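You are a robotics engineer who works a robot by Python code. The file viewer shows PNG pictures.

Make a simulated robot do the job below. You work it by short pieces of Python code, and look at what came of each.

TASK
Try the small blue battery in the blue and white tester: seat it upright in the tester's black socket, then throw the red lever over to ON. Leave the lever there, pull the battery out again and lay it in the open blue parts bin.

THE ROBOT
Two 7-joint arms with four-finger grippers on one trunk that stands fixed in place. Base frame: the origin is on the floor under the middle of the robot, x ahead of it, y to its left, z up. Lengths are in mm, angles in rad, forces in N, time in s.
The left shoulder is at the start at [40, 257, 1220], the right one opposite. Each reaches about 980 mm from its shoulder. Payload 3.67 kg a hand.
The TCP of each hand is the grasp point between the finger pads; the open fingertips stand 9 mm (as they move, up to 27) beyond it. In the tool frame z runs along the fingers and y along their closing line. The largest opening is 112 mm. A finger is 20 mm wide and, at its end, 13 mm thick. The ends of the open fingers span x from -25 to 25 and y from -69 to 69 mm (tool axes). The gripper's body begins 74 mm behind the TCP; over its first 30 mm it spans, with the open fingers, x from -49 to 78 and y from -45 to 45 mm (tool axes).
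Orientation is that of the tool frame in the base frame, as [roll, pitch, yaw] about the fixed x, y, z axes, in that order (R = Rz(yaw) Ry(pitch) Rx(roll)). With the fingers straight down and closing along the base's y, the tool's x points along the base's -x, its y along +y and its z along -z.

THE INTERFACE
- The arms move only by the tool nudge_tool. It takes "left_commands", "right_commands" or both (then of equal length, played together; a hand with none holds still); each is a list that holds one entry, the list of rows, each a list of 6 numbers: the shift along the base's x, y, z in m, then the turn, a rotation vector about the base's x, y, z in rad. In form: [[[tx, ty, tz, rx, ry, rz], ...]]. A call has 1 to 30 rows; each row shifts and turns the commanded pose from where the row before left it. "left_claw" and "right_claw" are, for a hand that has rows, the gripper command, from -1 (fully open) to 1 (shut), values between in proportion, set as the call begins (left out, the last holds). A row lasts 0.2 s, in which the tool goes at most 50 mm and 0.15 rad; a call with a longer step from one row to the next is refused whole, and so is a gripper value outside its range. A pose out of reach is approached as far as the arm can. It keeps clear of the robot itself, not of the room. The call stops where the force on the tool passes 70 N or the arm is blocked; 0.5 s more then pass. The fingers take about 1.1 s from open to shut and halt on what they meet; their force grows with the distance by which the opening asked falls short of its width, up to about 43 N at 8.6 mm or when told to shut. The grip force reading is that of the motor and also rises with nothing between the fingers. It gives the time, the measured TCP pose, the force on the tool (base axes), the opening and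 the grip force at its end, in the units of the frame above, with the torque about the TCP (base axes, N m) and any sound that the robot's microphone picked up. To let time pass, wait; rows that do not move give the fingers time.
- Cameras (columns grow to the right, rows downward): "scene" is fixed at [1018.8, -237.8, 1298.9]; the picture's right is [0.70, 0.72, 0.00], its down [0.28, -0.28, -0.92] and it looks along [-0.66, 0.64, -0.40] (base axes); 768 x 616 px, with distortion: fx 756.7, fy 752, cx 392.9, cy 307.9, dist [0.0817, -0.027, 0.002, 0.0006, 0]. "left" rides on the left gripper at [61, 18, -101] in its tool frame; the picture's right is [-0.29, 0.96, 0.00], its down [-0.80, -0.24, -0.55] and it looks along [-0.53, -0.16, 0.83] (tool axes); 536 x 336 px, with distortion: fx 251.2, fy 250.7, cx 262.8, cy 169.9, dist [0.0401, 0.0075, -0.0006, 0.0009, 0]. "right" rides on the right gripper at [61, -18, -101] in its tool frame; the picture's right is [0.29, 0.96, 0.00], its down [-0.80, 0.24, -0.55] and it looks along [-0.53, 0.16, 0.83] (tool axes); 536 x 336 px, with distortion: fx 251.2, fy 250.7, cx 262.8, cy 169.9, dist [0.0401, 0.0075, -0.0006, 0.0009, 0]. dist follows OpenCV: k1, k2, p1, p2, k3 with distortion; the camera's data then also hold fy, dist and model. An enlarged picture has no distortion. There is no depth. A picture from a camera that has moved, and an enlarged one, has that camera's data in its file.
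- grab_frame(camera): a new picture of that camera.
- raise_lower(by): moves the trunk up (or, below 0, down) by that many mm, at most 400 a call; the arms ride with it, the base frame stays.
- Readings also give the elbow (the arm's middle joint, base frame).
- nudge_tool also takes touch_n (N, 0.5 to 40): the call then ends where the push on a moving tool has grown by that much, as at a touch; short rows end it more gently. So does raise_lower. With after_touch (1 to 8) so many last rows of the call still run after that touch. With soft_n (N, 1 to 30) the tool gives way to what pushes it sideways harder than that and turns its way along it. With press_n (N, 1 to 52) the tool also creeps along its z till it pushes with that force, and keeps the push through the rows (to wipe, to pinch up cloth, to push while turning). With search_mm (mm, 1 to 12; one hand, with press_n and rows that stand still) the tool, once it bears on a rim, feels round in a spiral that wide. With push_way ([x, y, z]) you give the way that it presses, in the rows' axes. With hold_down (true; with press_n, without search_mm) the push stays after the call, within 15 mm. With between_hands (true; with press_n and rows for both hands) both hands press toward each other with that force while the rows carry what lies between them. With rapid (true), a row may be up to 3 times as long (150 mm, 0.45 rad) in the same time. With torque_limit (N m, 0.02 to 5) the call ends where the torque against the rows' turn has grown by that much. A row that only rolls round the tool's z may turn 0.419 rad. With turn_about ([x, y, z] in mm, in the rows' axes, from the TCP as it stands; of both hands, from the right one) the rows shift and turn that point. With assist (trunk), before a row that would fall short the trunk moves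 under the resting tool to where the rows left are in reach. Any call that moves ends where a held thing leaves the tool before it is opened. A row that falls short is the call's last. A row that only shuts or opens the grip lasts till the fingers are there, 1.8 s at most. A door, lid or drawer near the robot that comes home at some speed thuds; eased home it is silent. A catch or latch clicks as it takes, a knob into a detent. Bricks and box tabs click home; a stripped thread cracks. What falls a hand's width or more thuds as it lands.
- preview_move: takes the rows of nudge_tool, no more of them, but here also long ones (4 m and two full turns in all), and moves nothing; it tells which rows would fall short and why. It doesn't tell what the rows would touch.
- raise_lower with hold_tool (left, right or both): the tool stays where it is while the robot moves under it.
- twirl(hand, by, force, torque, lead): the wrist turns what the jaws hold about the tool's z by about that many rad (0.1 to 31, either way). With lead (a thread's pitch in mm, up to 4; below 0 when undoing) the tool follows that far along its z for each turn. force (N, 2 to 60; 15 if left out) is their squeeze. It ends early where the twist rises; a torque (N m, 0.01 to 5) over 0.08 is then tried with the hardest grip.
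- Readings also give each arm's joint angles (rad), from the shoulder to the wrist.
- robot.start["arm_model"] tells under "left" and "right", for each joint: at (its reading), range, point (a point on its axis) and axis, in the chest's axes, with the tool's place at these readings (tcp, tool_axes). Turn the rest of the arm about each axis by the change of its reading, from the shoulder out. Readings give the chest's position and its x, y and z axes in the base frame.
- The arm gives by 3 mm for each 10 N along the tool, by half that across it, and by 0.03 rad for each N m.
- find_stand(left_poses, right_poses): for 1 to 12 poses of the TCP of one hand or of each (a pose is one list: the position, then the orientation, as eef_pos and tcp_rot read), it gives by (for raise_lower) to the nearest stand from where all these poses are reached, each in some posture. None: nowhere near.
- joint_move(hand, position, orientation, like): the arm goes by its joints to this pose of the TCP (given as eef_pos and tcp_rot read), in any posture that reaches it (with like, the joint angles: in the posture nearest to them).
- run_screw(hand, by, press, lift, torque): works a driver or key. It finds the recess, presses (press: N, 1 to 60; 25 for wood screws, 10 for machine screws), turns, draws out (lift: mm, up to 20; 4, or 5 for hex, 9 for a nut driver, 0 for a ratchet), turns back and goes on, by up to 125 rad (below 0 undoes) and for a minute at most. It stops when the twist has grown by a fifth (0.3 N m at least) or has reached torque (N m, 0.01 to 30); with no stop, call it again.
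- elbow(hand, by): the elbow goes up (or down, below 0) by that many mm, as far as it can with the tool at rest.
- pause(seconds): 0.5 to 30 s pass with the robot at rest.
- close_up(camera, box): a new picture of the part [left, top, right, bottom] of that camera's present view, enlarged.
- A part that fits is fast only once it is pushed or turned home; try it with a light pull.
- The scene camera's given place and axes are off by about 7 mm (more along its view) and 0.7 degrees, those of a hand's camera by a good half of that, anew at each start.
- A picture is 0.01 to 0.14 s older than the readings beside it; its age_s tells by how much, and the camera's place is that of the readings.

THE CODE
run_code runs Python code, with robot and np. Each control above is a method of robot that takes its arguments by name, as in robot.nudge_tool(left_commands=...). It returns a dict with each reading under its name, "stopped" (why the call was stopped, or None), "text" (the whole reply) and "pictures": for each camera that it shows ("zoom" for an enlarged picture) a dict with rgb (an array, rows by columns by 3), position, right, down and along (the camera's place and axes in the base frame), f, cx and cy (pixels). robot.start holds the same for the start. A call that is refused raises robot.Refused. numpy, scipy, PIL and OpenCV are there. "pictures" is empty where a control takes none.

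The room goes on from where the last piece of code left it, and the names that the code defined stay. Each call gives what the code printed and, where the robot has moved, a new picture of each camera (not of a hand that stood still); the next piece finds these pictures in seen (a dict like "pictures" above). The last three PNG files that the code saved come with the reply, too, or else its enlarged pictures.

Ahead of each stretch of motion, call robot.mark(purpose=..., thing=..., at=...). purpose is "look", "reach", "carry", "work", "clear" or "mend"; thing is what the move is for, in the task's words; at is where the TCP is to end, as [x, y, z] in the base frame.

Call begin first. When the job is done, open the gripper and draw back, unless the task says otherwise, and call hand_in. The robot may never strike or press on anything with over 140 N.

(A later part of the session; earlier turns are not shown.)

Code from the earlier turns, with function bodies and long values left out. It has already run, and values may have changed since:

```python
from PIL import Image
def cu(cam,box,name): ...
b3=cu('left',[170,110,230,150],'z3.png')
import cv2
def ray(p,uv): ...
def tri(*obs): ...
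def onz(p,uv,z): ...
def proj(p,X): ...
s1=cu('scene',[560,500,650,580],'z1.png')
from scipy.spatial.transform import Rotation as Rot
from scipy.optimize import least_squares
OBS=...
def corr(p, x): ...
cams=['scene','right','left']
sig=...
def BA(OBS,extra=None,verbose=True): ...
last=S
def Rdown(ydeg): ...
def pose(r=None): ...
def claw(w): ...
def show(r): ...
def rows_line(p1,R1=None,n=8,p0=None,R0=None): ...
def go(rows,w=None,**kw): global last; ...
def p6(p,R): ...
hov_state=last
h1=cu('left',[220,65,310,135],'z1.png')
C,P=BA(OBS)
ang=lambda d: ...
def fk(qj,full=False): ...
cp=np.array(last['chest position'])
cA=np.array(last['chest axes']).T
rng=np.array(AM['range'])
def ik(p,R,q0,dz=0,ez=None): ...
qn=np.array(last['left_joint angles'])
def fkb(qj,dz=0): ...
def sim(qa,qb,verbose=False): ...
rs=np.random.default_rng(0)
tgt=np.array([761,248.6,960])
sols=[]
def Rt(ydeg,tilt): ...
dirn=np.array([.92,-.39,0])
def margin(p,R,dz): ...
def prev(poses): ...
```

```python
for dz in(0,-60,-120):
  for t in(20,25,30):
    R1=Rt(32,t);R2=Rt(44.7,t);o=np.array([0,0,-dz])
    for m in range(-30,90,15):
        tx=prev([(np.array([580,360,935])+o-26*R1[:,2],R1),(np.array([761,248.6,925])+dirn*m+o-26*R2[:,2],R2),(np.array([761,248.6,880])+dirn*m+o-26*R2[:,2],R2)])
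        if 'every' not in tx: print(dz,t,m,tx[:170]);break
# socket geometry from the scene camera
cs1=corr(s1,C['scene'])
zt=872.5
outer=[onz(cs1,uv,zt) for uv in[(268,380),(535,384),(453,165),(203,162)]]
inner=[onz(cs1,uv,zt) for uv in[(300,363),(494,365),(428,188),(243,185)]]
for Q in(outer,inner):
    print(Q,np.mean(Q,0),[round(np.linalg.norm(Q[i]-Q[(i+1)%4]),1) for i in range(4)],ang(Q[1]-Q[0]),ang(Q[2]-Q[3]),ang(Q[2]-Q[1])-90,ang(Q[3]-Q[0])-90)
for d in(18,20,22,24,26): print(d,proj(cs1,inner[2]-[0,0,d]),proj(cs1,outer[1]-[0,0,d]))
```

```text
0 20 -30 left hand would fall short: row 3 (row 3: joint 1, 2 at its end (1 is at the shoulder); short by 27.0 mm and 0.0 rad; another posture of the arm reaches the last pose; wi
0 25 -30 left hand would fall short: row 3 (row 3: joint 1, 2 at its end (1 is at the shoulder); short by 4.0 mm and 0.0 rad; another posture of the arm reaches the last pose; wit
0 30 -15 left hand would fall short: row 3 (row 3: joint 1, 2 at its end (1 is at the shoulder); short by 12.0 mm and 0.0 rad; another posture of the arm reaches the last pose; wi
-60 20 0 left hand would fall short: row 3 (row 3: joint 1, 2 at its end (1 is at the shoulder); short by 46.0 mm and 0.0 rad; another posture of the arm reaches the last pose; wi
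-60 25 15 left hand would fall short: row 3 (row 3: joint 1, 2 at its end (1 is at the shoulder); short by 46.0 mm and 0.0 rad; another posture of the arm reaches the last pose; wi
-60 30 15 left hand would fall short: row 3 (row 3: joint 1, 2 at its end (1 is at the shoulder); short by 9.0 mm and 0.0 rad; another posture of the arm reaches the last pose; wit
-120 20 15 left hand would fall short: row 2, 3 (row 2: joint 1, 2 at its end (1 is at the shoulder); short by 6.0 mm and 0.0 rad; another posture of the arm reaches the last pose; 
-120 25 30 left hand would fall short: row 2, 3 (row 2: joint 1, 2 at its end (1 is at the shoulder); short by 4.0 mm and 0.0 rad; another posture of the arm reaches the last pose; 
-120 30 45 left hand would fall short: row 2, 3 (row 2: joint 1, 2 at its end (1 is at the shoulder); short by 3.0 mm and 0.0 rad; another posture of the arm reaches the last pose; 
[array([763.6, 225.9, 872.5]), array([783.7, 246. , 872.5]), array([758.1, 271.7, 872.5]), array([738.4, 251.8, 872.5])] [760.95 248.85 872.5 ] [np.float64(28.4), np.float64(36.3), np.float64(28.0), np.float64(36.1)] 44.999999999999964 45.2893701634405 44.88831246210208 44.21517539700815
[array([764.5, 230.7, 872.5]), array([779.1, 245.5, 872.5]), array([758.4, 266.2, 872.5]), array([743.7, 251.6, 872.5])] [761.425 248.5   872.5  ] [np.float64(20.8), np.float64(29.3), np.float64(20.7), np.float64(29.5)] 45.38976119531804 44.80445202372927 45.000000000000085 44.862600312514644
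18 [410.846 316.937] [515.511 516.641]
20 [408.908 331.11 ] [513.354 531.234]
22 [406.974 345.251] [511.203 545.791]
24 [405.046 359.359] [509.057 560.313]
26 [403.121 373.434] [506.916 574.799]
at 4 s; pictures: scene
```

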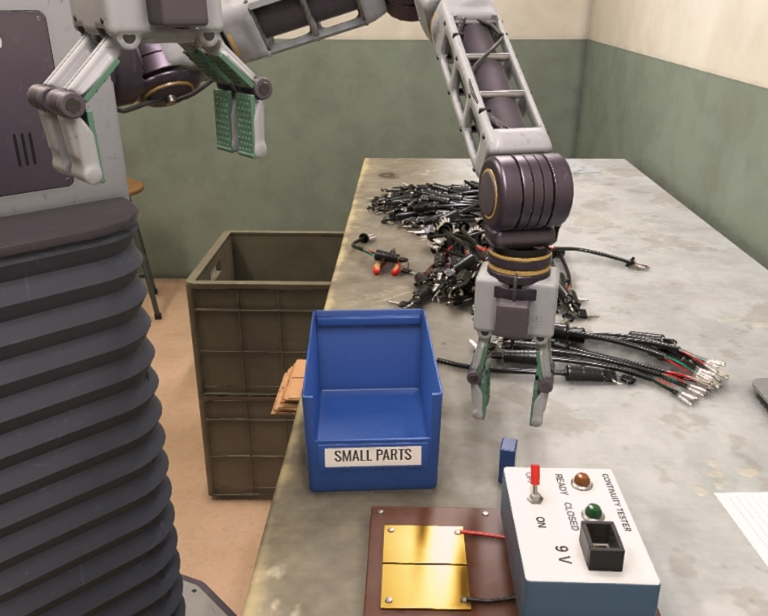

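```python
# check the whole job from the lower stand first (model only)
for nm,tip,R_ in [('grasp',[578,358,814],Rt(32,25)),('lever',[665,285,868],Rt(45,10)),('lever2',[680,270,868],Rt(45,10)),('bin up',[440,279,817],Rt(49,25)),('bin over',[440,279,960],Rt(49,25)),('bin lay',[380,331,800],Rt(49,-45)),('bin lay over',[420,296,950],Rt(49,-30))]:
    print(nm,ik(np.array(tip)-26*R_[:,2],R_,qn,-140))
robot.mark(purpose='reach',thing='small blue battery',at=[573,367,838])
last=robot.raise_lower(by=-140,hold_tool='left');show(last);print(last['chest position'],last['chest axes'],last['right_eef_pos'])
st2=last
g1=cu('left',[110,60,390,235],'z1.png');g1['cam']='left'
g2=cu('scene',[440,360,590,490],'z2.png');g2['cam']='scene'
r=robot.grab_frame(camera='right');g3=r['pictures']['right'];g3['cam']='right';Image.fromarray(g3['rgb']).save('z3.png')
```

```text
grasp (array([-0.864,  1.911,  0.64 ,  1.799,  2.026, -0.926, -0.707]), np.float64(6.034266897649938e-06), array([ 161.19,  581.13, 1148.31]))
lever (array([-0.949,  2.424,  0.728,  1.489,  2.142, -1.083, -0.319]), np.float64(5.282571932962778e-06), array([ 282.182,  471.023, 1222.795]))
lever2 (array([-0.986,  2.477,  0.752,  1.428,  2.162, -1.088, -0.321]), np.float64(6.939177815383652e-06), array([ 296.312,  455.729, 1220.416]))
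bin up (array([-0.866,  1.511,  0.758,  2.402,  1.429, -1.09 ,  0.084]), np.float64(2.2862858166013212e-05), array([  57.389,  608.496, 1062.987]))
bin over (array([-0.619,  1.567,  0.935,  2.361,  1.755, -1.358,  0.097]), np.float64(1.8976285246177362e-05), array([  71.294,  607.864, 1089.176]))
bin lay (array([-0.933,  2.566,  0.515,  1.925,  2.096, -1.599,  0.137]), np.float64(9.461134864535912e-06), array([ 301.978,  434.287, 1237.739]))
bin lay over (array([-0.556,  2.532,  0.549,  1.934,  2.279, -1.647,  0.015]), np.float64(8.224713136663331e-06), array([ 222.196,  443.408, 1318.262]))
{'stopped': None, 'clock': 6.6, 'left_eef_pos': [576.7, 357.0, 897.7], 'left_tcp_rot': [3.141, 0.001, 2.135], 'left_contact_force': [0.4, -0.2, 0.0], 'left_ft_torque': [-0.02, -0.01, 0.03], 'left_width': 47.5, 'left_finger_force': 0.0, 'left_joint angles': [-0.756, 2.255, 0.595, 1.717, 2.025, -1.244, -0.497], 'left_elbow': [220.4, 515.2, 1234.9]}
[5.0, 2.0, 1082.5] [[1.0, 0.0, -0.0048], [0.0, 1.0, -0.0014], [0.0048, 0.0014, 1.0]] [507.2, 20.0, 1054.9]
z1.png (332, 536, 3) {'position': array([559.7, 418.3, 998.2]), 'right': array([0.963, 0.268, 0.001]), 'down': array([ 0.223, -0.802,  0.555]), 'along': array([ 0.149, -0.534, -0.832]), 'f': 478.3, 'cx': 291.7, 'cy': 207.8, 'age_s': 0.041}
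z2.png (614, 768, 3) {'position': array([1018.8, -237.8, 1298.9]), 'right': array([0.698, 0.716, 0.   ]), 'down': array([ 0.283, -0.276, -0.918]), 'along': array([-0.658,  0.641, -0.396]), 'f': 3572.7, 'cx': -188.8, 'cy': -245.4, 'age_s': 0.093}
at 7 s; pictures: scene, right, z1.png, z2.png, z3.png
```

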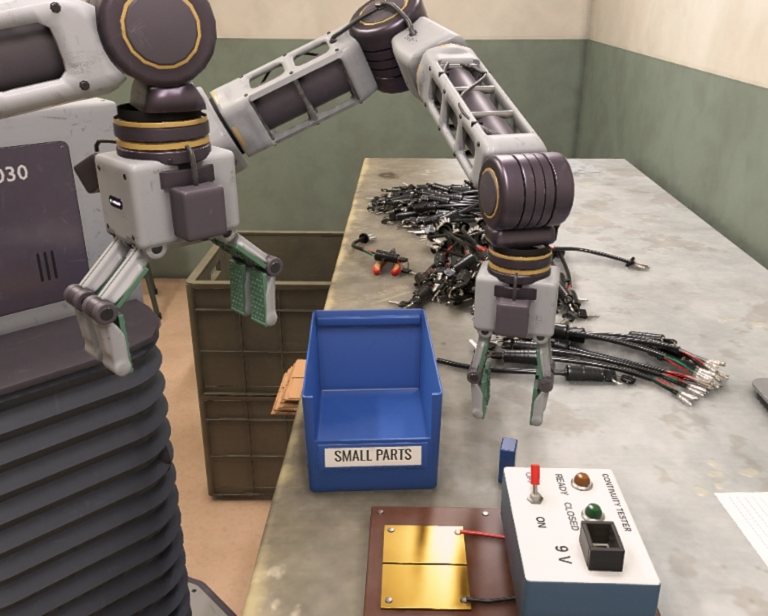

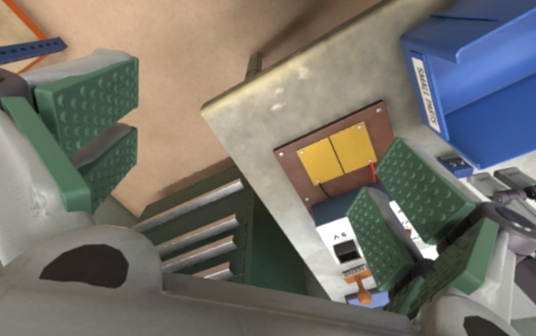

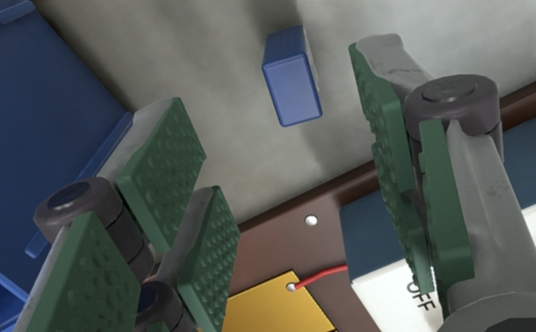

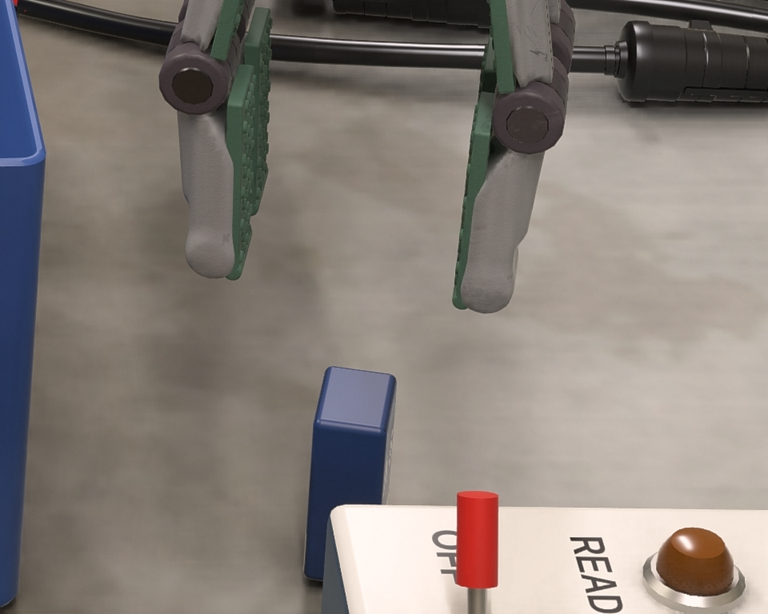

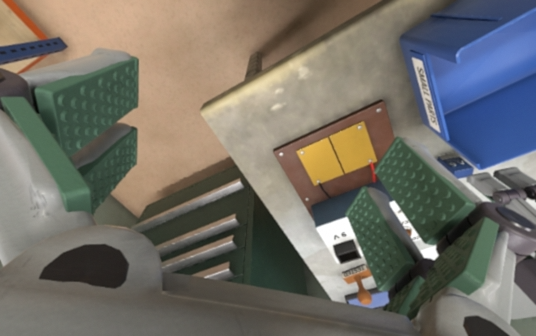

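```python
cp=np.array(last['chest position']);qn=np.array(last['left_joint angles'])
pH=(np.array(st2['left_eef_pos'])+np.array(hov_state['left_eef_pos']))/2+[0,-.1,.2];RH=pose(st2)[1]
# tool-fixed symmetric points: (name, signs, picture, uv, tcp, R)
FOB=[('cap',(-1,-1),g2,(189,84),pH,RH),('cap',(-1,1),g2,(528,125),pH,RH),('cap',(1,-1),g1,(68,196),pH,RH),('cap',(1,1),g1,(447,90),pH,RH),
     ('pad',(-1,-1),g2,(239,278),pH,RH),('pad',(-1,1),g2,(453,307),pH,RH),('pad',(1,-1),g1,(179,96),pH,RH),('pad',(1,1),g1,(349,45),pH,RH)]
FP0={'cap':[25,34,-15],'pad':[23,24.3,25]}
def BA2(verbose=True):
    names=list(OBS); X0=np.array([tri(*OBS[n])[0] for n in names]);fn=list(FP0);nf=3*len(fn)
    def f(v):
        C={c:v[6*i:6*i+6]*sig[c] for i,c in enumerate(cams)}
        F=dict(zip(fn,v[18:18+nf].reshape(-1,3)));X=v[18+nf:].reshape(-1,3); r=list(v[:18])
        for n,x in zip(names,X):
            for p,uv in OBS[n]:
                s=0.0007 if p['cam']=='scene' else 0.003
                r+=list((proj(corr(p,C[p['cam']]),x)-uv)/p['f']/s)
        for n,sg,p,uv,t,R in FOB:
            s=0.0006 if p['cam']=='scene' else 0.004
            r+=list((proj(corr(p,C[p['cam']]),t+R@(F[n]*[sg[0],sg[1],1]))-uv)/p['f']/s)
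        Pd=dict(zip(names,X));zs=np.array([Pd[k][2] for k in('box_nl','box_fl','box_fr','box_nr')]);r+=list((zs-zs.mean())/.5)
        return np.array(r)
    o=least_squares(f,np.r_[np.zeros(18),np.ravel([FP0[n] for n in fn]),X0.ravel()])
    v=o.x; C={c:v[6*i:6*i+6]*sig[c] for i,c in enumerate(cams)}; P=dict(zip(names,v[18+nf:].reshape(-1,3)));F=dict(zip(fn,v[18:18+nf].reshape(-1,3)))
    print('cost',o.cost,F)
    for c in C: print(c,C[c][:3],np.degrees(C[c][3:]))
    for n,sg,p,uv,t,R in FOB: print(n,sg,(proj(corr(p,C[p['cam']]),t+R@(F[n]*[sg[0],sg[1],1]))-uv).round(1))
    if verbose:
        for n in names: print(n,P[n].round(1),[round(float(np.linalg.norm(proj(corr(p,C[p['cam']]),P[n])-uv)/p['f']*np.linalg.norm(P[n]-p['position'])),1) for p,uv in OBS[n]])
    return C,P,F
C,P,F=BA2()
bc=np.mean([P[k] for k in('bat_nl','bat_nr','bat_fr','bat_fl')],0);print('bat',bc)
```

```text
cost 13.833122786454433 {'cap': array([ 24.2  ,  37.474, -20.421]), 'pad': array([22.827, 24.464, 28.857])}
scene [-4.981 -1.415  4.996] [ 0.465 -0.384 -0.239]
right [-1.574  1.669  6.966] [-0.218 -0.247 -0.094]
left [ 0.82   1.25  -0.285] [0.376 0.174 0.19 ]
cap (-1, -1) [0.2 1. ]
cap (-1, 1) [-0.4 -1.2]
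cap (1, -1) [ 0.5 -0. ]
cap (1, 1) [ 0.8 -0.4]
pad (-1, -1) [-1.6  0.9]
pad (-1, 1) [-0.3 -1. ]
pad (1, -1) [0.1 0.4]
pad (1, 1) [-1. -0.]
bat_nl [578.5 343.4 826.3] [0.2, 0.8, 0.3, 0.0]
bat_nr [592.3 352.3 826.9] [0.1, 0.9, 0.4, 0.2]
bat_fr [579.  373.7 826.3] [0.1, 0.5, 0.8, 0.1]
bat_fl [565.4 365.1 826.3] [0.4, 1.1, 1.2, 0.2]
bat_b_nl [578.2 343.8 781.9] [0.1, 0.4]
lever_tip [668.2 278.9 881.3] [0.0, 0.3, 0.3]
amber [692.9 323.2 857.9] [0.2, 1.6, 0.7]
green [726.8 288.7 858. ] [0.1, 1.1, 0.8]
box_nl [733.8 180.6 849.3] [0.1, 1.0]
box_fl [622.4 292.9 849.2] [0.1, 0.5, 1.1, 0.3]
box_fr [698.3 368.8 849.4] [0.1, 0.9, 0.1]
box_nr [809.3 256.3 849.5] [0.2, 0.7, 1.4]
sock_nl [761.9 226.1 871.9] [0.2, 2.4]
sock_nr [782.2 244.8 872.7] [0.0, 0.3, 0.4]
sock_fr [757.  269.8 873.3] [0.1, 0.8, 0.7]
sock_fl [737.2 250.7 872.8] [0.1, 0.8]
bin_nl [442.2 177.6 903.2] [0.1, 1.4, 1.8]
bin_nr [538.9 289.1 902.3] [0.0, 0.3, 0.1]
bin_lip_l [448.9 186.8 846.9] [0.2, 0.8, 0.6]
bin_lip_r [531.2 281.  846.3] [0.0, 0.1]
bin_floor_fr [365.3 433.1 783.3] [0.0, 0.1]
screw [610.6 281.3 792. ] [0.2, 0.1, 0.4, 0.2]
bat [578.81  358.613 826.427]
at 7 s; pictures: none, as the robot has not moved
```

```python
Rg=Rt(31.9,25);L=28.5
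ub=np.array([np.cos(np.radians(-58.1)),np.sin(np.radians(-58.1)),0])
pg=bc+ub*1+[0,0,-12]-L*Rg[:,2];print(pg)
robot.mark(purpose='reach',thing='small blue battery',at=list(map(float,pg)))
go(rows_line(pg,Rg,7,pH,RH),w=36)
a1=cu('left',[140,50,380,220],'z1.png');a1['cam']='left'
a2=cu('scene',[450,390,575,495],'z2.png');a2['cam']='scene'
p,R=pose();print('battery top in tool',R.T@(bc-p),'tip',p+L*R[:,2])
```

```text
[572.974 367.99  840.257]
{'stopped': None, 'clock': 8.4, 'left_eef_pos': [572.5, 367.3, 839.4], 'left_tcp_rot': [-3.138, 0.438, 2.129], 'left_contact_force': [0.2, 0.1, 0.6], 'left_ft_torque': [0.02, -0.01, -0.05], 'left_width': 35.5, 'left_finger_force': 0.1, 'left_joint angles': [-0.826, 1.918, 0.6, 1.81, 2.037, -0.916, -0.709], 'left_elbow': [156.6, 580.8, 1157.3]}
  > left joints allow a turn about the tool's z of: [2.269, -4.189]
z1.png (332, 536, 3) {'position': array([536.7, 460.5, 904.2]), 'right': array([0.952, 0.284, 0.119]), 'down': array([ 0.056, -0.539,  0.841]), 'along': array([ 0.303, -0.793, -0.529]), 'f': 493.1, 'cx': 273.6, 'cy': 233.4, 'age_s': 0.023}
z2.png (614, 768, 3) {'position': array([1018.8, -237.8, 1298.9]), 'right': array([0.698, 0.716, 0.   ]), 'down': array([ 0.283, -0.276, -0.918]), 'along': array([-0.658,  0.641, -0.396]), 'f': 4426.0, 'cx': -311.2, 'cy': -479.6, 'age_s': 0.075}
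battery top in tool [-4.197  0.81  16.288] tip [578.816 356.993 813.591]
at 8 s; pictures: scene, left, z1.png, z2.png
```

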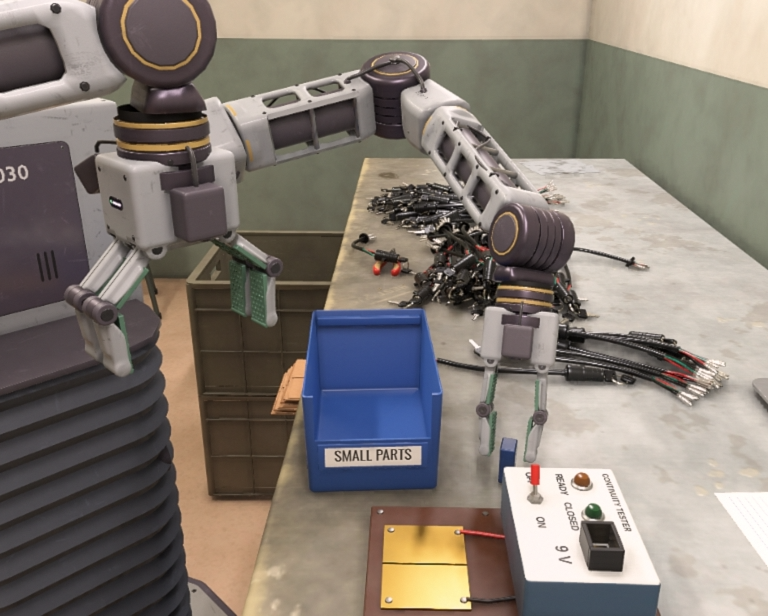

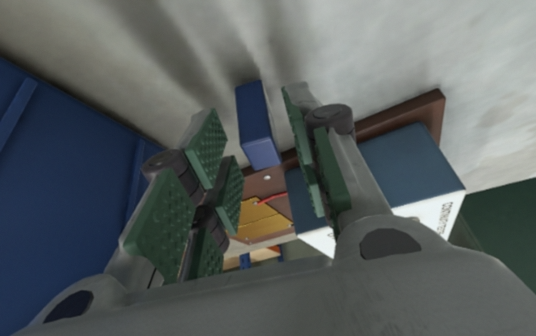

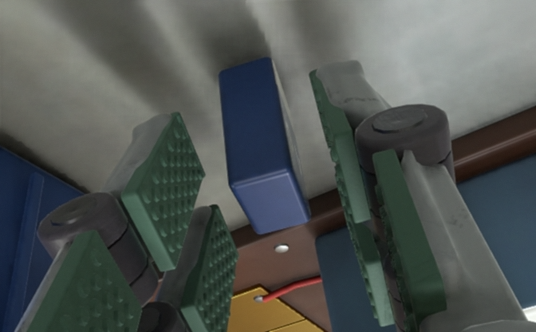

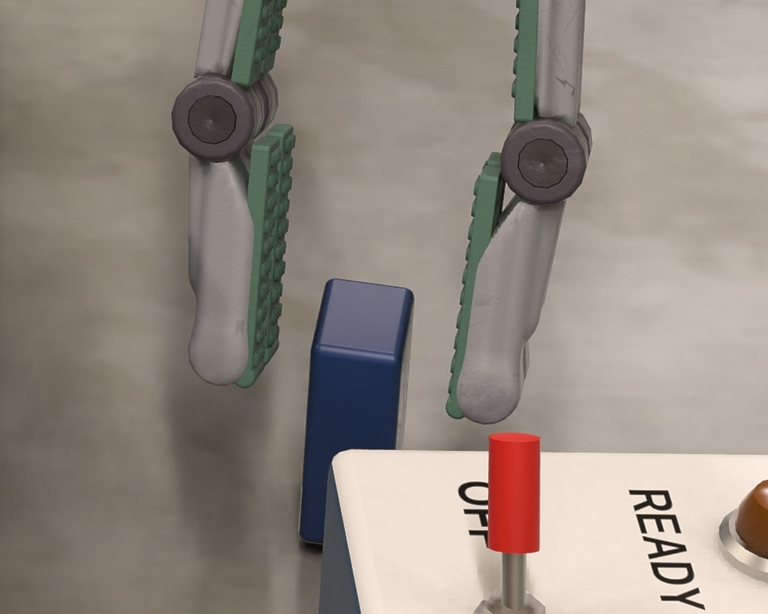

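```python
pG,RG=pose()
OBS['bat_nl'].append((a1,(255,235)));OBS['bat_nr'].append((a1,(310,221)));OBS['bat_fr'].append((a1,(289,170)));OBS['bat_fl'].append((a1,(229,185)))
OBS['screw'].append((a1,(282,249)))
OBS['bat_b_fl']=[(a1,(219,72)),(h1,(196,66)),(b3,(282,83))]
OBS['bat_b_fr']=[(a1,(271,57)),(h1,(285,41)),(b3,(334,120))]
FP0['cap2']=[24,31,-20];FP0['pad2']=[23,18.5,29]
FOB+=[('cap2',(-1,-1),a2,(212,119),pG,RG),('cap2',(-1,1),a2,(542,163),pG,RG),('cap2',(1,-1),a1,(75,212),pG,RG),('cap2',(1,1),a1,(398,120),pG,RG),
      ('pad2',(-1,-1),a2,(251,385),pG,RG),('pad2',(-1,1),a2,(447,415),pG,RG),('pad2',(1,-1),a1,(179,111),pG,RG),('pad2',(1,1),a1,(309,72),pG,RG)]
C,P,F=BA2()
bc=np.mean([P[k] for k in('bat_nl','bat_nr','bat_fr','bat_fl')],0);print('bat',bc,RG.T@(bc-pG))
```

```text
cost 26.28645938186484 {'cap': array([ 23.6  ,  37.324, -20.153]), 'pad': array([22.418, 24.363, 28.8  ]), 'cap2': array([ 24.376,  30.887, -19.672]), 'pad2': array([23.235, 18.25 , 29.094])}
scene [-2.324 -0.297  6.628] [ 0.56  -0.555 -0.111]
right [-1.189  1.817  7.818] [-0.177 -0.222 -0.113]
left [1.223 1.611 0.821] [0.476 0.058 0.046]
cap (-1, -1) [1.6 1.8]
cap (-1, 1) [ 0.3 -1.3]
cap (1, -1) [-0.1 -0.2]
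cap (1, 1) [0.9 0. ]
pad (-1, -1) [0.4 1.2]
pad (-1, 1) [ 1.2 -1.1]
pad (1, -1) [0.  0.2]
pad (1, 1) [-0.6 -0.1]
cap2 (-1, -1) [-1.6  1.1]
cap2 (-1, 1) [-1.2 -0.3]
cap2 (1, -1) [-1.4 -0.4]
cap2 (1, 1) [-0.7  1.3]
pad2 (-1, -1) [0.1 1.2]
pad2 (-1, 1) [-0.9 -1.1]
pad2 (1, -1) [-0.4  0.4]
pad2 (1, 1) [ 0.5 -0.3]
bat_nl [577.8 343.  826.9] [0.3, 1.1, 0.6, 0.9, 0.7]
bat_nr [591.7 352.  827.2] [0.0, 0.7, 0.4, 0.7, 0.4]
bat_fr [578.4 373.  827. ] [0.4, 0.5, 0.5, 0.8, 0.5]
bat_fl [564.9 364.6 826.8] [0.3, 1.2, 1.2, 0.8, 0.4]
bat_b_nl [577.7 343.3 782.5] [0.0, 0.3]
lever_tip [667.8 278.9 881.4] [0.0, 0.3, 0.4]
amber [692.4 323.1 858. ] [0.2, 1.5, 0.7]
green [726.2 288.7 858. ] [0.1, 1.0, 0.8]
box_nl [733.3 181.1 849.3] [0.1, 1.0]
box_fl [622.  293.  849.3] [0.2, 0.6, 1.6, 0.4]
box_fr [697.6 368.6 849.3] [0.0, 0.9, 0.1]
box_nr [808.6 256.4 849.5] [0.1, 0.6, 1.4]
sock_nl [761.4 226.5 871.8] [0.2, 2.4]
sock_nr [781.7 245.  872.6] [0.0, 0.3, 0.4]
sock_fr [756.5 269.9 873.2] [0.1, 0.9, 0.8]
sock_fl [736.7 251.  872.8] [0.1, 0.8]
bin_nl [442.4 177.6 903.9] [0.2, 1.6, 1.9]
bin_nr [538.9 289.  902.7] [0.1, 0.4, 0.1]
bin_lip_l [449.1 186.7 847.8] [0.1, 0.7, 0.5]
bin_lip_r [531.  280.9 846.8] [0.0, 0.2]
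bin_floor_fr [365.5 431.8 784.7] [0.0, 0.2]
screw [610.  281.3 792.4] [0.2, 0.1, 0.3, 0.7, 0.4]
bat_b_fl [565.  364.6 783.6] [0.3, 0.7, 1.0]
bat_b_fr [578.8 372.8 783.6] [0.2, 0.5, 0.5]
bat [578.206 358.138 826.973] [-4.504  0.044 15.832]
at 8 s; pictures: none, as the robot has not moved
```

```python
Z=[0.]*6
go([Z],w=6)
a3=cu('left',[140,50,380,220],'z1.png');a3['cam']='left'
a4=cu('scene',[450,390,575,495],'z2.png');a4['cam']='scene'
```

```text
{'stopped': None, 'clock': 9.2, 'left_eef_pos': [572.5, 368.6, 839.0], 'left_tcp_rot': [-3.138, 0.439, 2.129], 'left_contact_force': [0.5, 0.3, 0.5], 'left_ft_torque': [0.01, -0.04, -0.01], 'left_width': 17.7, 'left_finger_force': 42.1, 'left_joint angles': [-0.824, 1.916, 0.6, 1.81, 2.039, -0.92, -0.712], 'left_elbow': [156.6, 580.8, 1157.3]}
  > left joints allow a turn about the tool's z of: [2.269, -4.189]
z1.png (332, 536, 3) {'position': array([536.9, 461.2, 904.3]), 'right': array([0.952, 0.284, 0.118]), 'down': array([ 0.056, -0.538,  0.841]), 'along': array([ 0.302, -0.794, -0.528]), 'f': 493.1, 'cx': 273.6, 'cy': 233.4, 'age_s': 0.019}
z2.png (614, 768, 3) {'position': array([1018.8, -237.8, 1298.9]), 'right': array([0.698, 0.716, 0.   ]), 'down': array([ 0.283, -0.276, -0.918]), 'along': array([-0.658,  0.641, -0.396]), 'f': 4426.0, 'cx': -311.2, 'cy': -479.6, 'age_s': 0.071}
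at 9 s; pictures: scene, left, z1.png, z2.png
```

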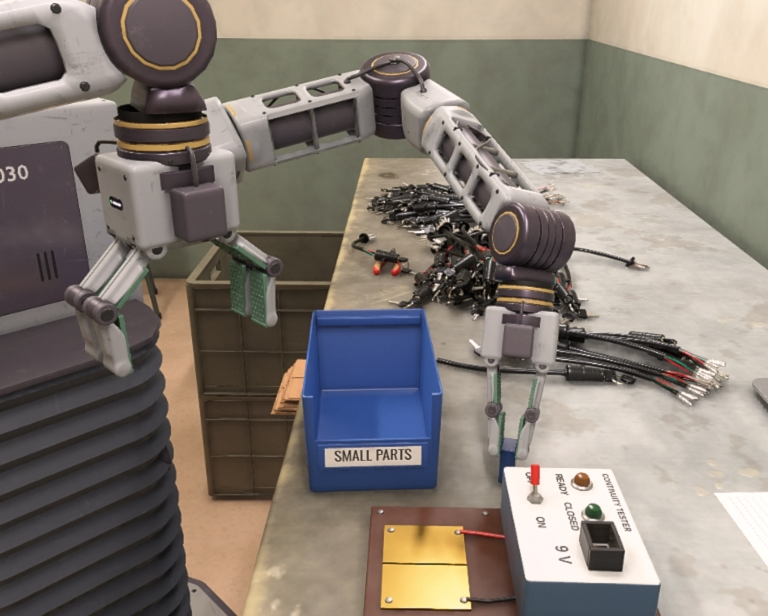

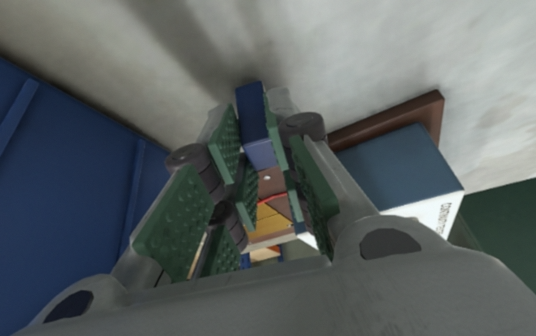

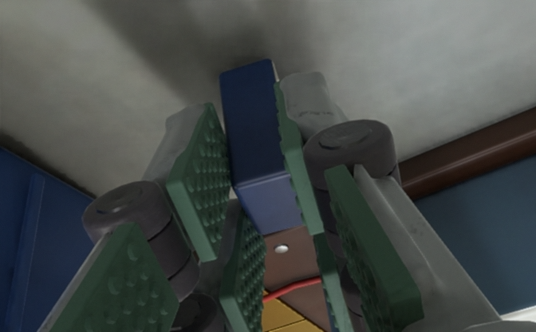

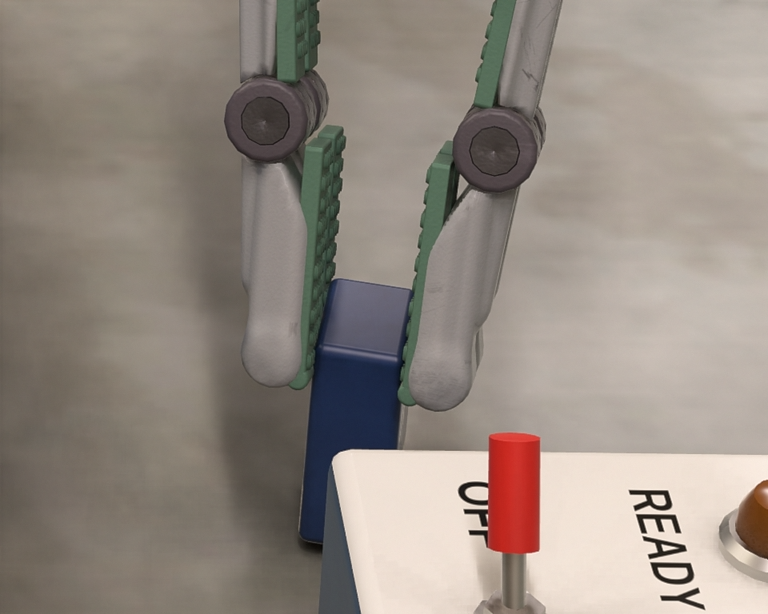

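```python
from scipy.interpolate import PchipInterpolator
def rows_path(knots,n,ease=True):
    # knots: list of (t, pos, R); starts from the present pose at t=0
    p0,R0=pose()
    T=[0]+[k[0] for k in knots]
    V=[np.r_[p0,0,0,0]]+[np.r_[k[1],Rot.from_matrix(k[2]@R0.T).as_rotvec()] for k in knots]
    f=PchipInterpolator(T,np.array(V));t=np.linspace(0,1,n+1)
    s=(0.5*t+0.5*(3*t**2-2*t**3)) if ease else t
    W=f(s*T[-1]);rows=[]
    for a,b in zip(W[:-1],W[1:]):
        w=(Rot.from_rotvec(b[3:])*Rot.from_rotvec(a[3:]).inv()).as_rotvec()
        rows.append(list(map(float,np.r_[(b[:3]-a[:3])/1000,w])))
    return rows,W
pG2=(pG+pose()[0])/2
off_t=RG.T@(bc-pG2)   # battery top centre in the tool
cs1=corr(s1,C['scene']);zt=872.3
outer=[onz(cs1,uv,zt) for uv in[(268,380),(535,384),(453,165),(203,162)]]
inner=[onz(cs1,uv,zt) for uv in[(300,363),(494,365),(428,188),(243,185)]]
sc=np.mean(outer+inner,0);print(sc,ang(outer[1]-outer[0]),ang(outer[2]-outer[1])-90,ang(outer[3]-outer[0])-90)
Rs=Rt(44.8,25)
ph=sc+[0,0,46+10]-Rs@off_t;print(ph)
p0,R0=pose()
d=ph-p0
rows,W=rows_path([(.2,p0+[d[0]*.02,d[1]*.02,65],R0),(.42,p0+[d[0]*.25,d[1]*.25,125],Rt(35,25)),(.62,p0+[d[0]*.62,d[1]*.62,135],Rt(40,25)),(.85,ph+[-d[0]*.04,-d[1]*.04,20],Rs),(1,ph,Rs)],15)
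print(W[:,:3].round())
tx=robot.preview_move(left_commands=[rows])['text'];print(tx)
assert 'every' in tx
robot.mark(purpose='carry',thing='small blue battery',at=list(map(float,ph-[0,0,31])))
go(rows)
k1=cu('left',[190,30,330,150],'z1.png');k1['cam']='left'
k2=cu('scene',[545,460,670,580],'z2.png');k2['cam']='scene'
k3=cu('right',[310,220,390,290],'z3.png');k3['cam']='right'
```

```text
[759.013 248.325 872.3  ] 44.8564018557688 44.88831246210205 44.43939382486633
[751.246 256.573 940.547]
[[572. 369. 839.]
 [573. 368. 853.]
 [573. 368. 870.]
 [575. 367. 889.]
 [577. 366. 910.]
 [588. 359. 935.]
 [606. 347. 957.]
 [628. 334. 967.]
 [657. 316. 972.]
 [685. 298. 974.]
 [710. 282. 972.]
 [732. 269. 966.]
 [744. 261. 961.]
 [748. 258. 954.]
 [751. 257. 947.]
 [751. 257. 941.]]
every row is in reach
{'stopped': None, 'clock': 12.5, 'left_eef_pos': [751.0, 256.6, 942.6], 'left_tcp_rot': [3.141, 0.431, 2.352], 'left_contact_force': [0.3, 0.2, -0.6], 'left_ft_torque': [0.01, 0.0, 0.03], 'left_width': 17.7, 'left_finger_force': 43.0, 'left_joint angles': [-1.028, 2.506, 0.819, 1.257, 2.311, -0.956, -0.478], 'left_elbow': [303.7, 445.9, 1215.2]}
  > left joints allow a turn about the tool's z of: [2.443, -3.491]
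z1.png (332, 536, 3) {'position': array([ 696.6,  337.6, 1007.4]), 'right': array([0.866, 0.486, 0.121]), 'down': array([ 0.174, -0.519,  0.837]), 'along': array([ 0.47 , -0.703, -0.533]), 'f': 703.7, 'cx': 276.0, 'cy': 387.3, 'age_s': 0.036}
z2.png (614, 768, 3) {'position': array([1018.8, -237.8, 1298.9]), 'right': array([0.698, 0.716, 0.   ]), 'down': array([ 0.283, -0.276, -0.918]), 'along': array([-0.658,  0.641, -0.396]), 'f': 3905.5, 'cx': -707.7, 'cy': -777.4, 'age_s': 0.088}
z3.png (332, 536, 3) {'position': array([ 445. ,    1.3, 1157.1]), 'right': array([-0.288,  0.958, -0.001]), 'down': array([0.799, 0.24 , 0.552]), 'along': array([ 0.528,  0.158, -0.834]), 'f': 1199.9, 'cx': -143.3, 'cy': -237.1, 'age_s': 0.036}
at 13 s; pictures: scene, left, z1.png, z2.png, z3.png
```

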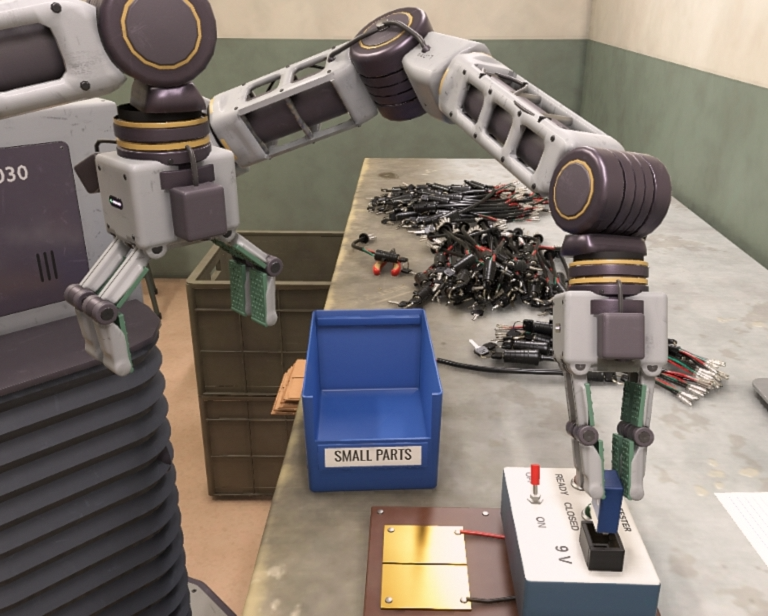

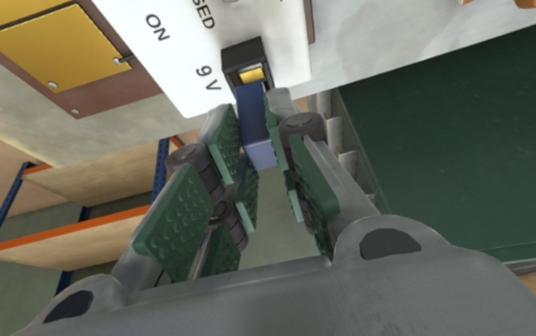

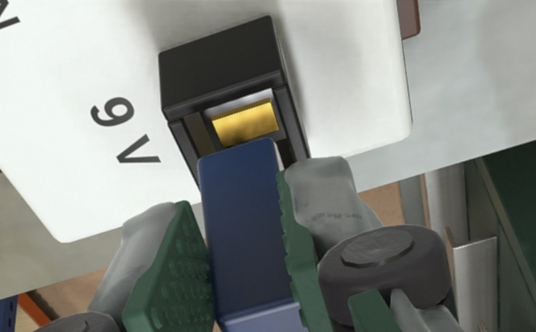

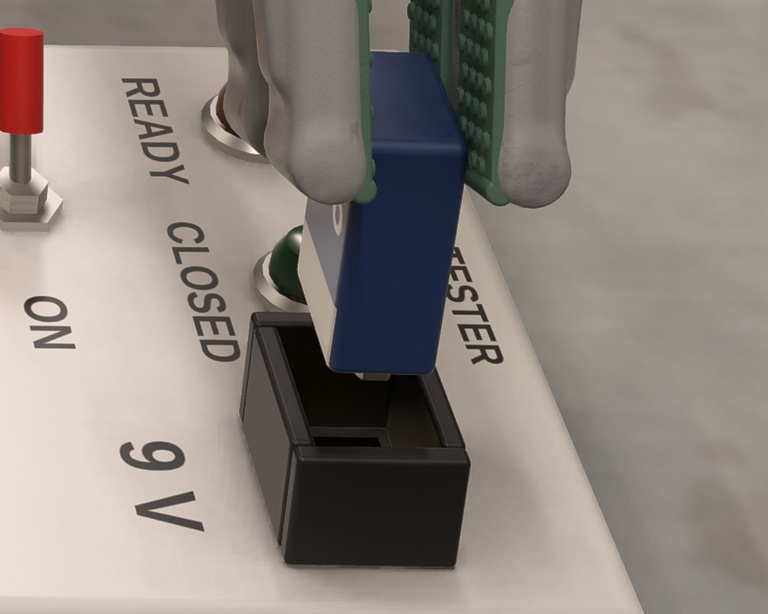

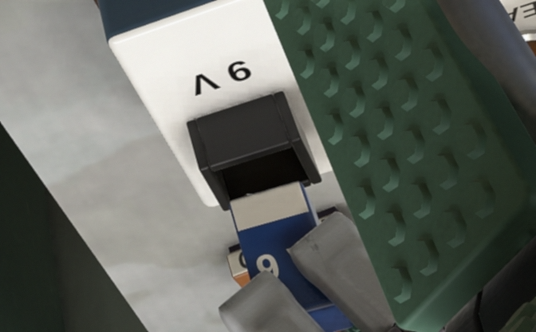

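```python
U=np.array([np.cos(np.radians(-45.2)),np.sin(np.radians(-45.2)),0]);V=np.array([-U[1],U[0],0]);Zv=np.array([0,0,1.])
pK,RK=pose()
Rb=RK@RG.T
bt=pK+RK@off_t;bu=Rb@ub;bz=Rb@Zv;bv=np.cross(bz,bu)
print('pred top',bt,'axis',bz,'off',(bt-sc)@U,(bt-sc)@V)
def box_draw(img,p,c,ax,hs,h,col,k=2):
    pts=[c+ax[0]*a*hs[0]+ax[1]*b*hs[1]-ax[2]*z for z in(0,h) for a,b in((-1,-1),(-1,1),(1,1),(1,-1))]
    uv=[tuple(((proj(p,x)+.5)*k).round().astype(int).tolist()) for x in pts]
    for i in range(4):
        for a,b in((i,(i+1)%4),(4+i,4+(i+1)%4),(i,i+4)): cv2.line(img,uv[a],uv[b],col,1,cv2.LINE_AA)
for p,nm,crop in((k1,'z1.png',(120,0,380,332)),(k2,'z2.png',(200,120,520,590)),(k3,'z3.png',(150,70,390,332))):
    q=corr(p,C[p['cam']]);k=3 if p is not k2 else 2
    img=cv2.resize(((p['rgb']/255.)**.6*255).astype(np.uint8),None,fx=k,fy=k,interpolation=cv2.INTER_CUBIC)
    box_draw(img,q,sc,(U,V,Zv),(18.1,14.1),22,(255,255,0),k)
    box_draw(img,q,bt,(bu,bv,bz),(13.25,8.75),45,(255,0,0),k)
    Image.fromarray(img[crop[1]*k:crop[3]*k,crop[0]*k:crop[2]*k]).save(nm)
```

```text
pred top [758.722 248.4   930.293] axis [ 0.002 -0.008  1.   ] off -0.25817468245253267 -0.1535199284860959
at 13 s; pictures: z1.png, z2.png, z3.png
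```

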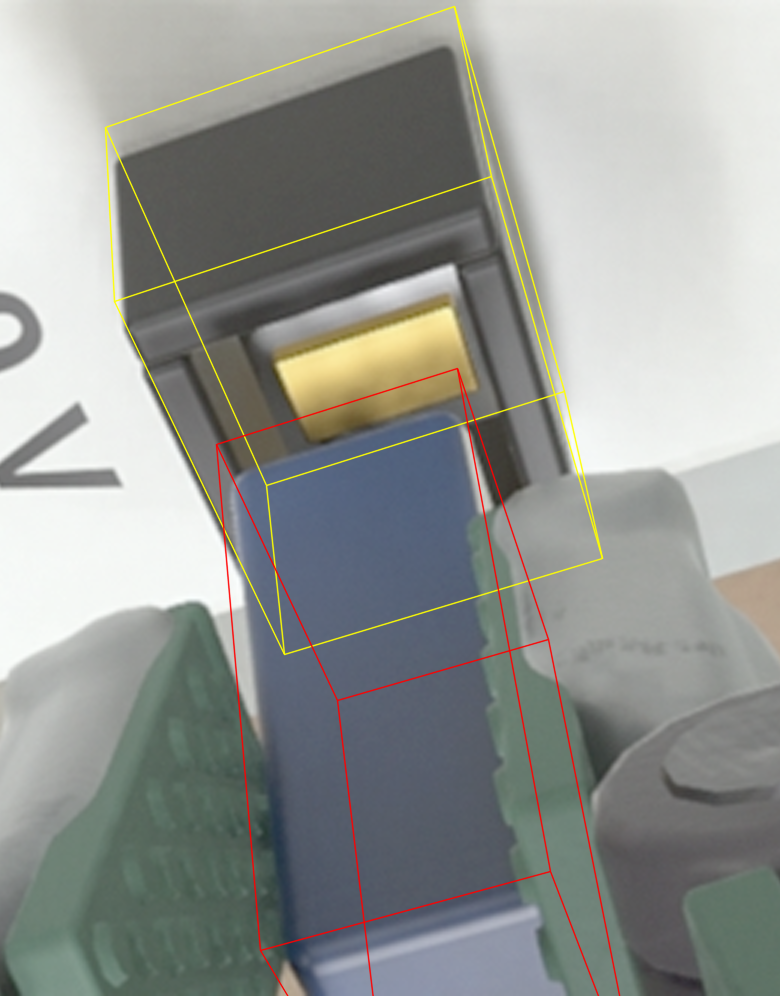

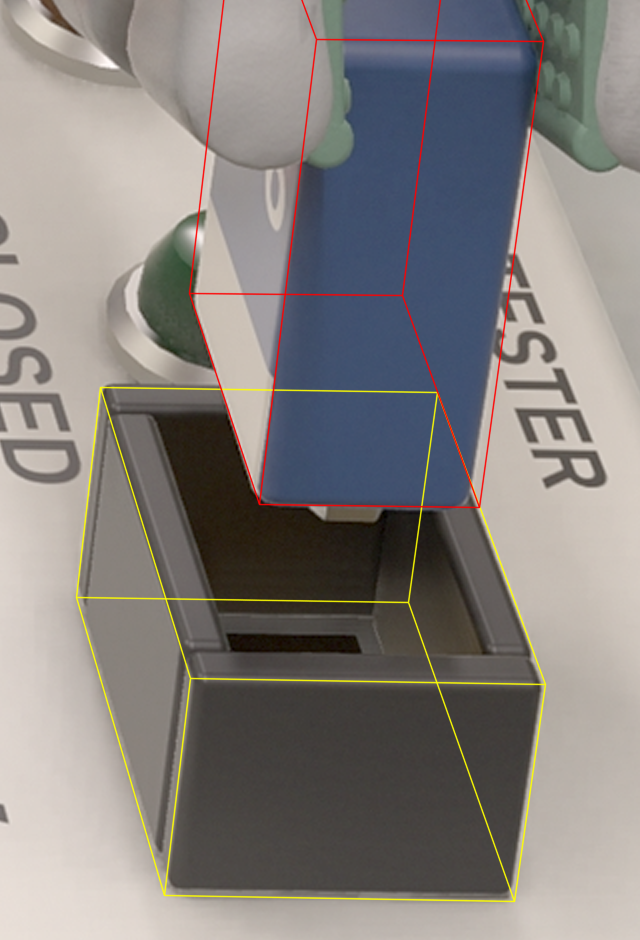

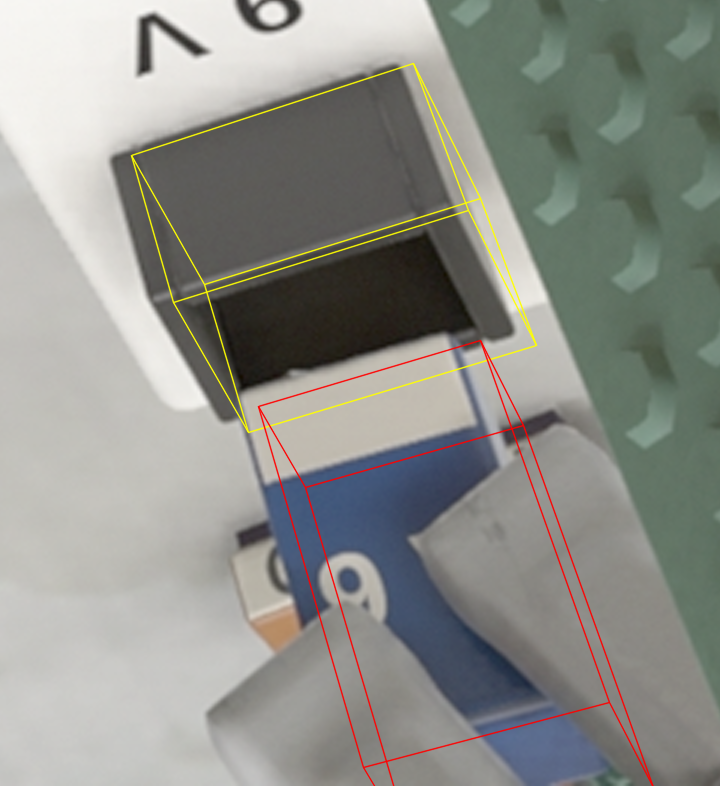

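```python
robot.mark(purpose='work',thing="small blue battery into the tester's black socket",at=[751.5,256.1,910])
rows=[[float(U[0]*.0007),float(U[1]*.0007),-.004,0,0,0]]+[[0,0,-.004,0,0,0]]*5+[[0,0,-.002,0,0,0]]*5
go(rows,touch_n=6)
k1=cu('left',[190,30,330,150],'z1.png');k1['cam']='left'
k2=cu('scene',[545,460,670,580],'z2.png');k2['cam']='scene'
k3=cu('right',[310,220,390,290],'z3.png');k3['cam']='right'
```

```text
{'stopped': "stopped in row 11 (left hand): the force on the tool changed by as much as was asked; the commanded pose now lies on the row's line, as far along as the tool got", 'clock': 15.3, 'left_eef_pos': [751.9, 256.0, 912.7], 'left_tcp_rot': [3.138, 0.432, 2.349], 'left_contact_force': [0.3, 0.3, 0.4], 'left_ft_torque': [0.03, -0.03, 0.01], 'left_width': 17.7, 'left_finger_force': 43.1, 'left_joint angles': [-1.068, 2.505, 0.815, 1.264, 2.297, -0.913, -0.48], 'left_elbow': [310.0, 448.3, 1205.5]}
  > left joints allow a turn about the tool's z of: [2.443, -3.491]
  > stopped in row 11 (left hand): the force on the tool changed by as much as was asked; the commanded pose now lies on the row's line, as far along as the tool got
z1.png (332, 536, 3) {'position': array([697.4, 338.5, 979.3]), 'right': array([0.865, 0.487, 0.123]), 'down': array([ 0.174, -0.52 ,  0.836]), 'along': array([ 0.472, -0.702, -0.534]), 'f': 703.7, 'cx': 276.0, 'cy': 387.3, 'age_s': 0.032}
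z2.png (614, 768, 3) {'position': array([1018.8, -237.8, 1298.9]), 'right': array([0.698, 0.716, 0.   ]), 'down': array([ 0.283, -0.276, -0.918]), 'along': array([-0.658,  0.641, -0.396]), 'f': 3905.5, 'cx': -707.7, 'cy': -777.4, 'age_s': 0.084}
z3.png (332, 536, 3) {'position': array([ 445.1,    1.3, 1156.9]), 'right': array([-0.287,  0.958, -0.001]), 'down': array([0.799, 0.24 , 0.551]), 'along': array([ 0.528,  0.158, -0.834]), 'f': 1199.9, 'cx': -143.3, 'cy': -237.1, 'age_s': 0.032}
at 15 s; pictures: scene, left, z1.png, z2.png, z3.png
```

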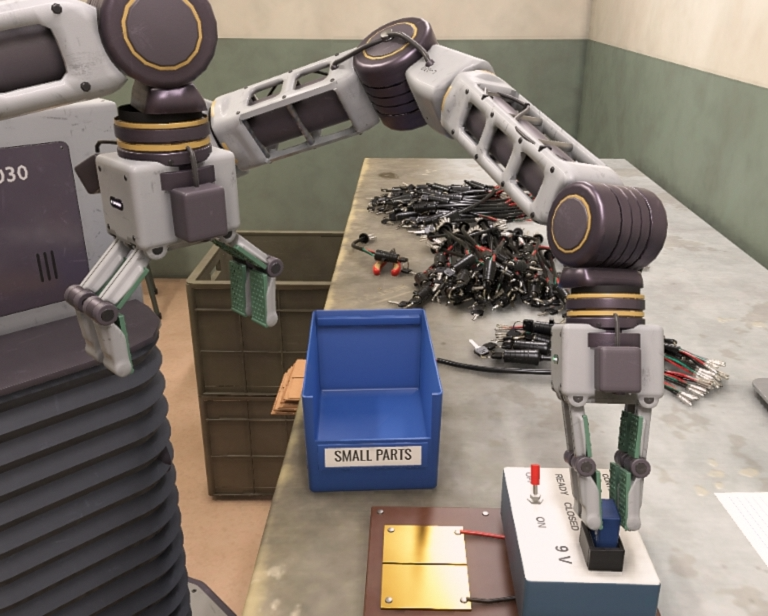

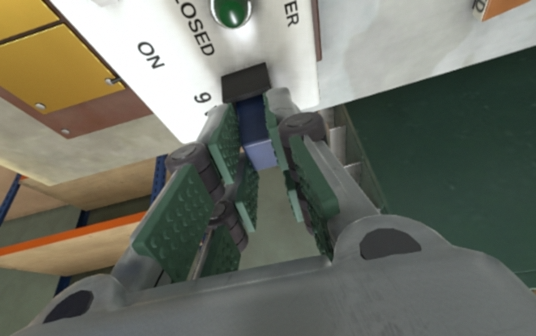

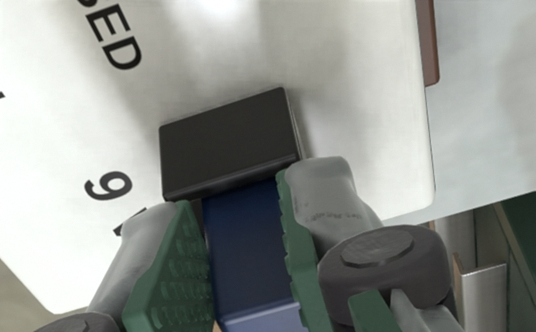

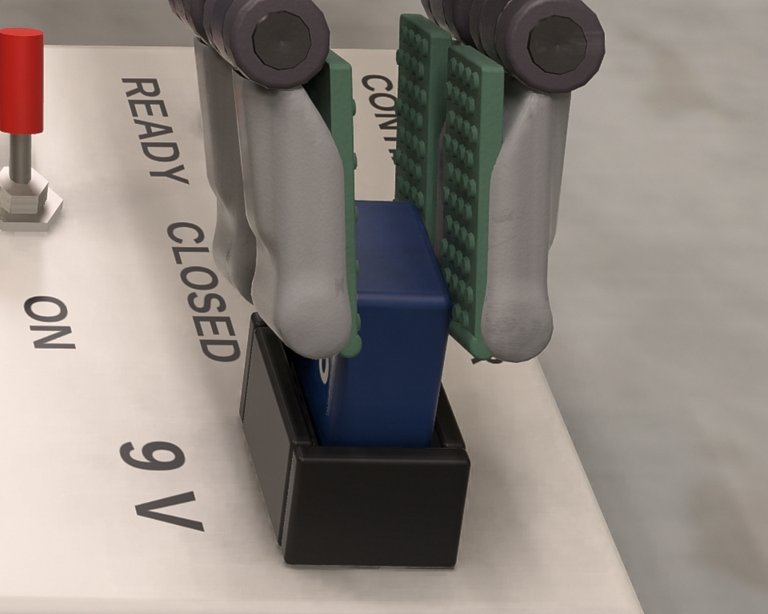

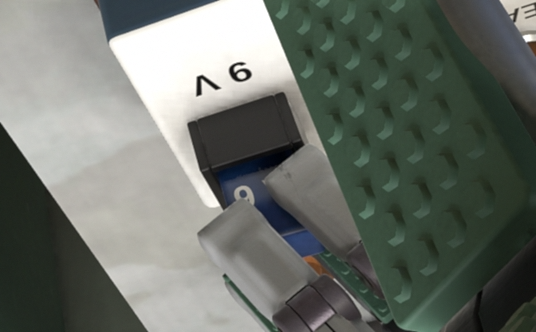

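```python
cam_touch=k1['position'].copy()
go([Z]*4,press_n=16,push_way=[0,0,-1])
k1=cu('left',[190,30,330,150],'z1.png');k1['cam']='left'
k2=cu('scene',[545,460,670,580],'z2.png');k2['cam']='scene'
k3=cu('right',[310,220,390,290],'z3.png');k3['cam']='right'
```

```text
{'stopped': None, 'clock': 16.3, 'left_eef_pos': [751.6, 255.7, 913.0], 'left_tcp_rot': [3.133, 0.44, 2.35], 'left_contact_force': [-1.5, 0.7, 16.3], 'left_ft_torque': [0.04, 0.03, -0.01], 'left_width': 17.7, 'left_finger_force': 42.9, 'left_joint angles': [-1.072, 2.503, 0.815, 1.264, 2.295, -0.902, -0.482], 'left_elbow': [310.4, 449.4, 1204.2]}
  > left joints allow a turn about the tool's z of: [2.443, -3.491]
z1.png (332, 536, 3) {'position': array([694.2, 338.6, 979.3]), 'right': array([0.862, 0.49 , 0.129]), 'down': array([ 0.169, -0.517,  0.839]), 'along': array([ 0.478, -0.701, -0.529]), 'f': 703.7, 'cx': 276.0, 'cy': 387.3, 'age_s': 0.028}
z2.png (614, 768, 3) {'position': array([1018.8, -237.8, 1298.9]), 'right': array([0.698, 0.716, 0.   ]), 'down': array([ 0.283, -0.276, -0.918]), 'along': array([-0.658,  0.641, -0.396]), 'f': 3905.5, 'cx': -707.7, 'cy': -777.4, 'age_s': 0.079}
z3.png (332, 536, 3) {'position': array([ 445.7,    1.4, 1156.6]), 'right': array([-0.289,  0.957,  0.001]), 'down': array([0.798, 0.24 , 0.553]), 'along': array([ 0.529,  0.16 , -0.833]), 'f': 1199.9, 'cx': -143.3, 'cy': -237.1, 'age_s': 0.027}
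at 16 s; pictures: scene, z1.png, z2.png, z3.png
```

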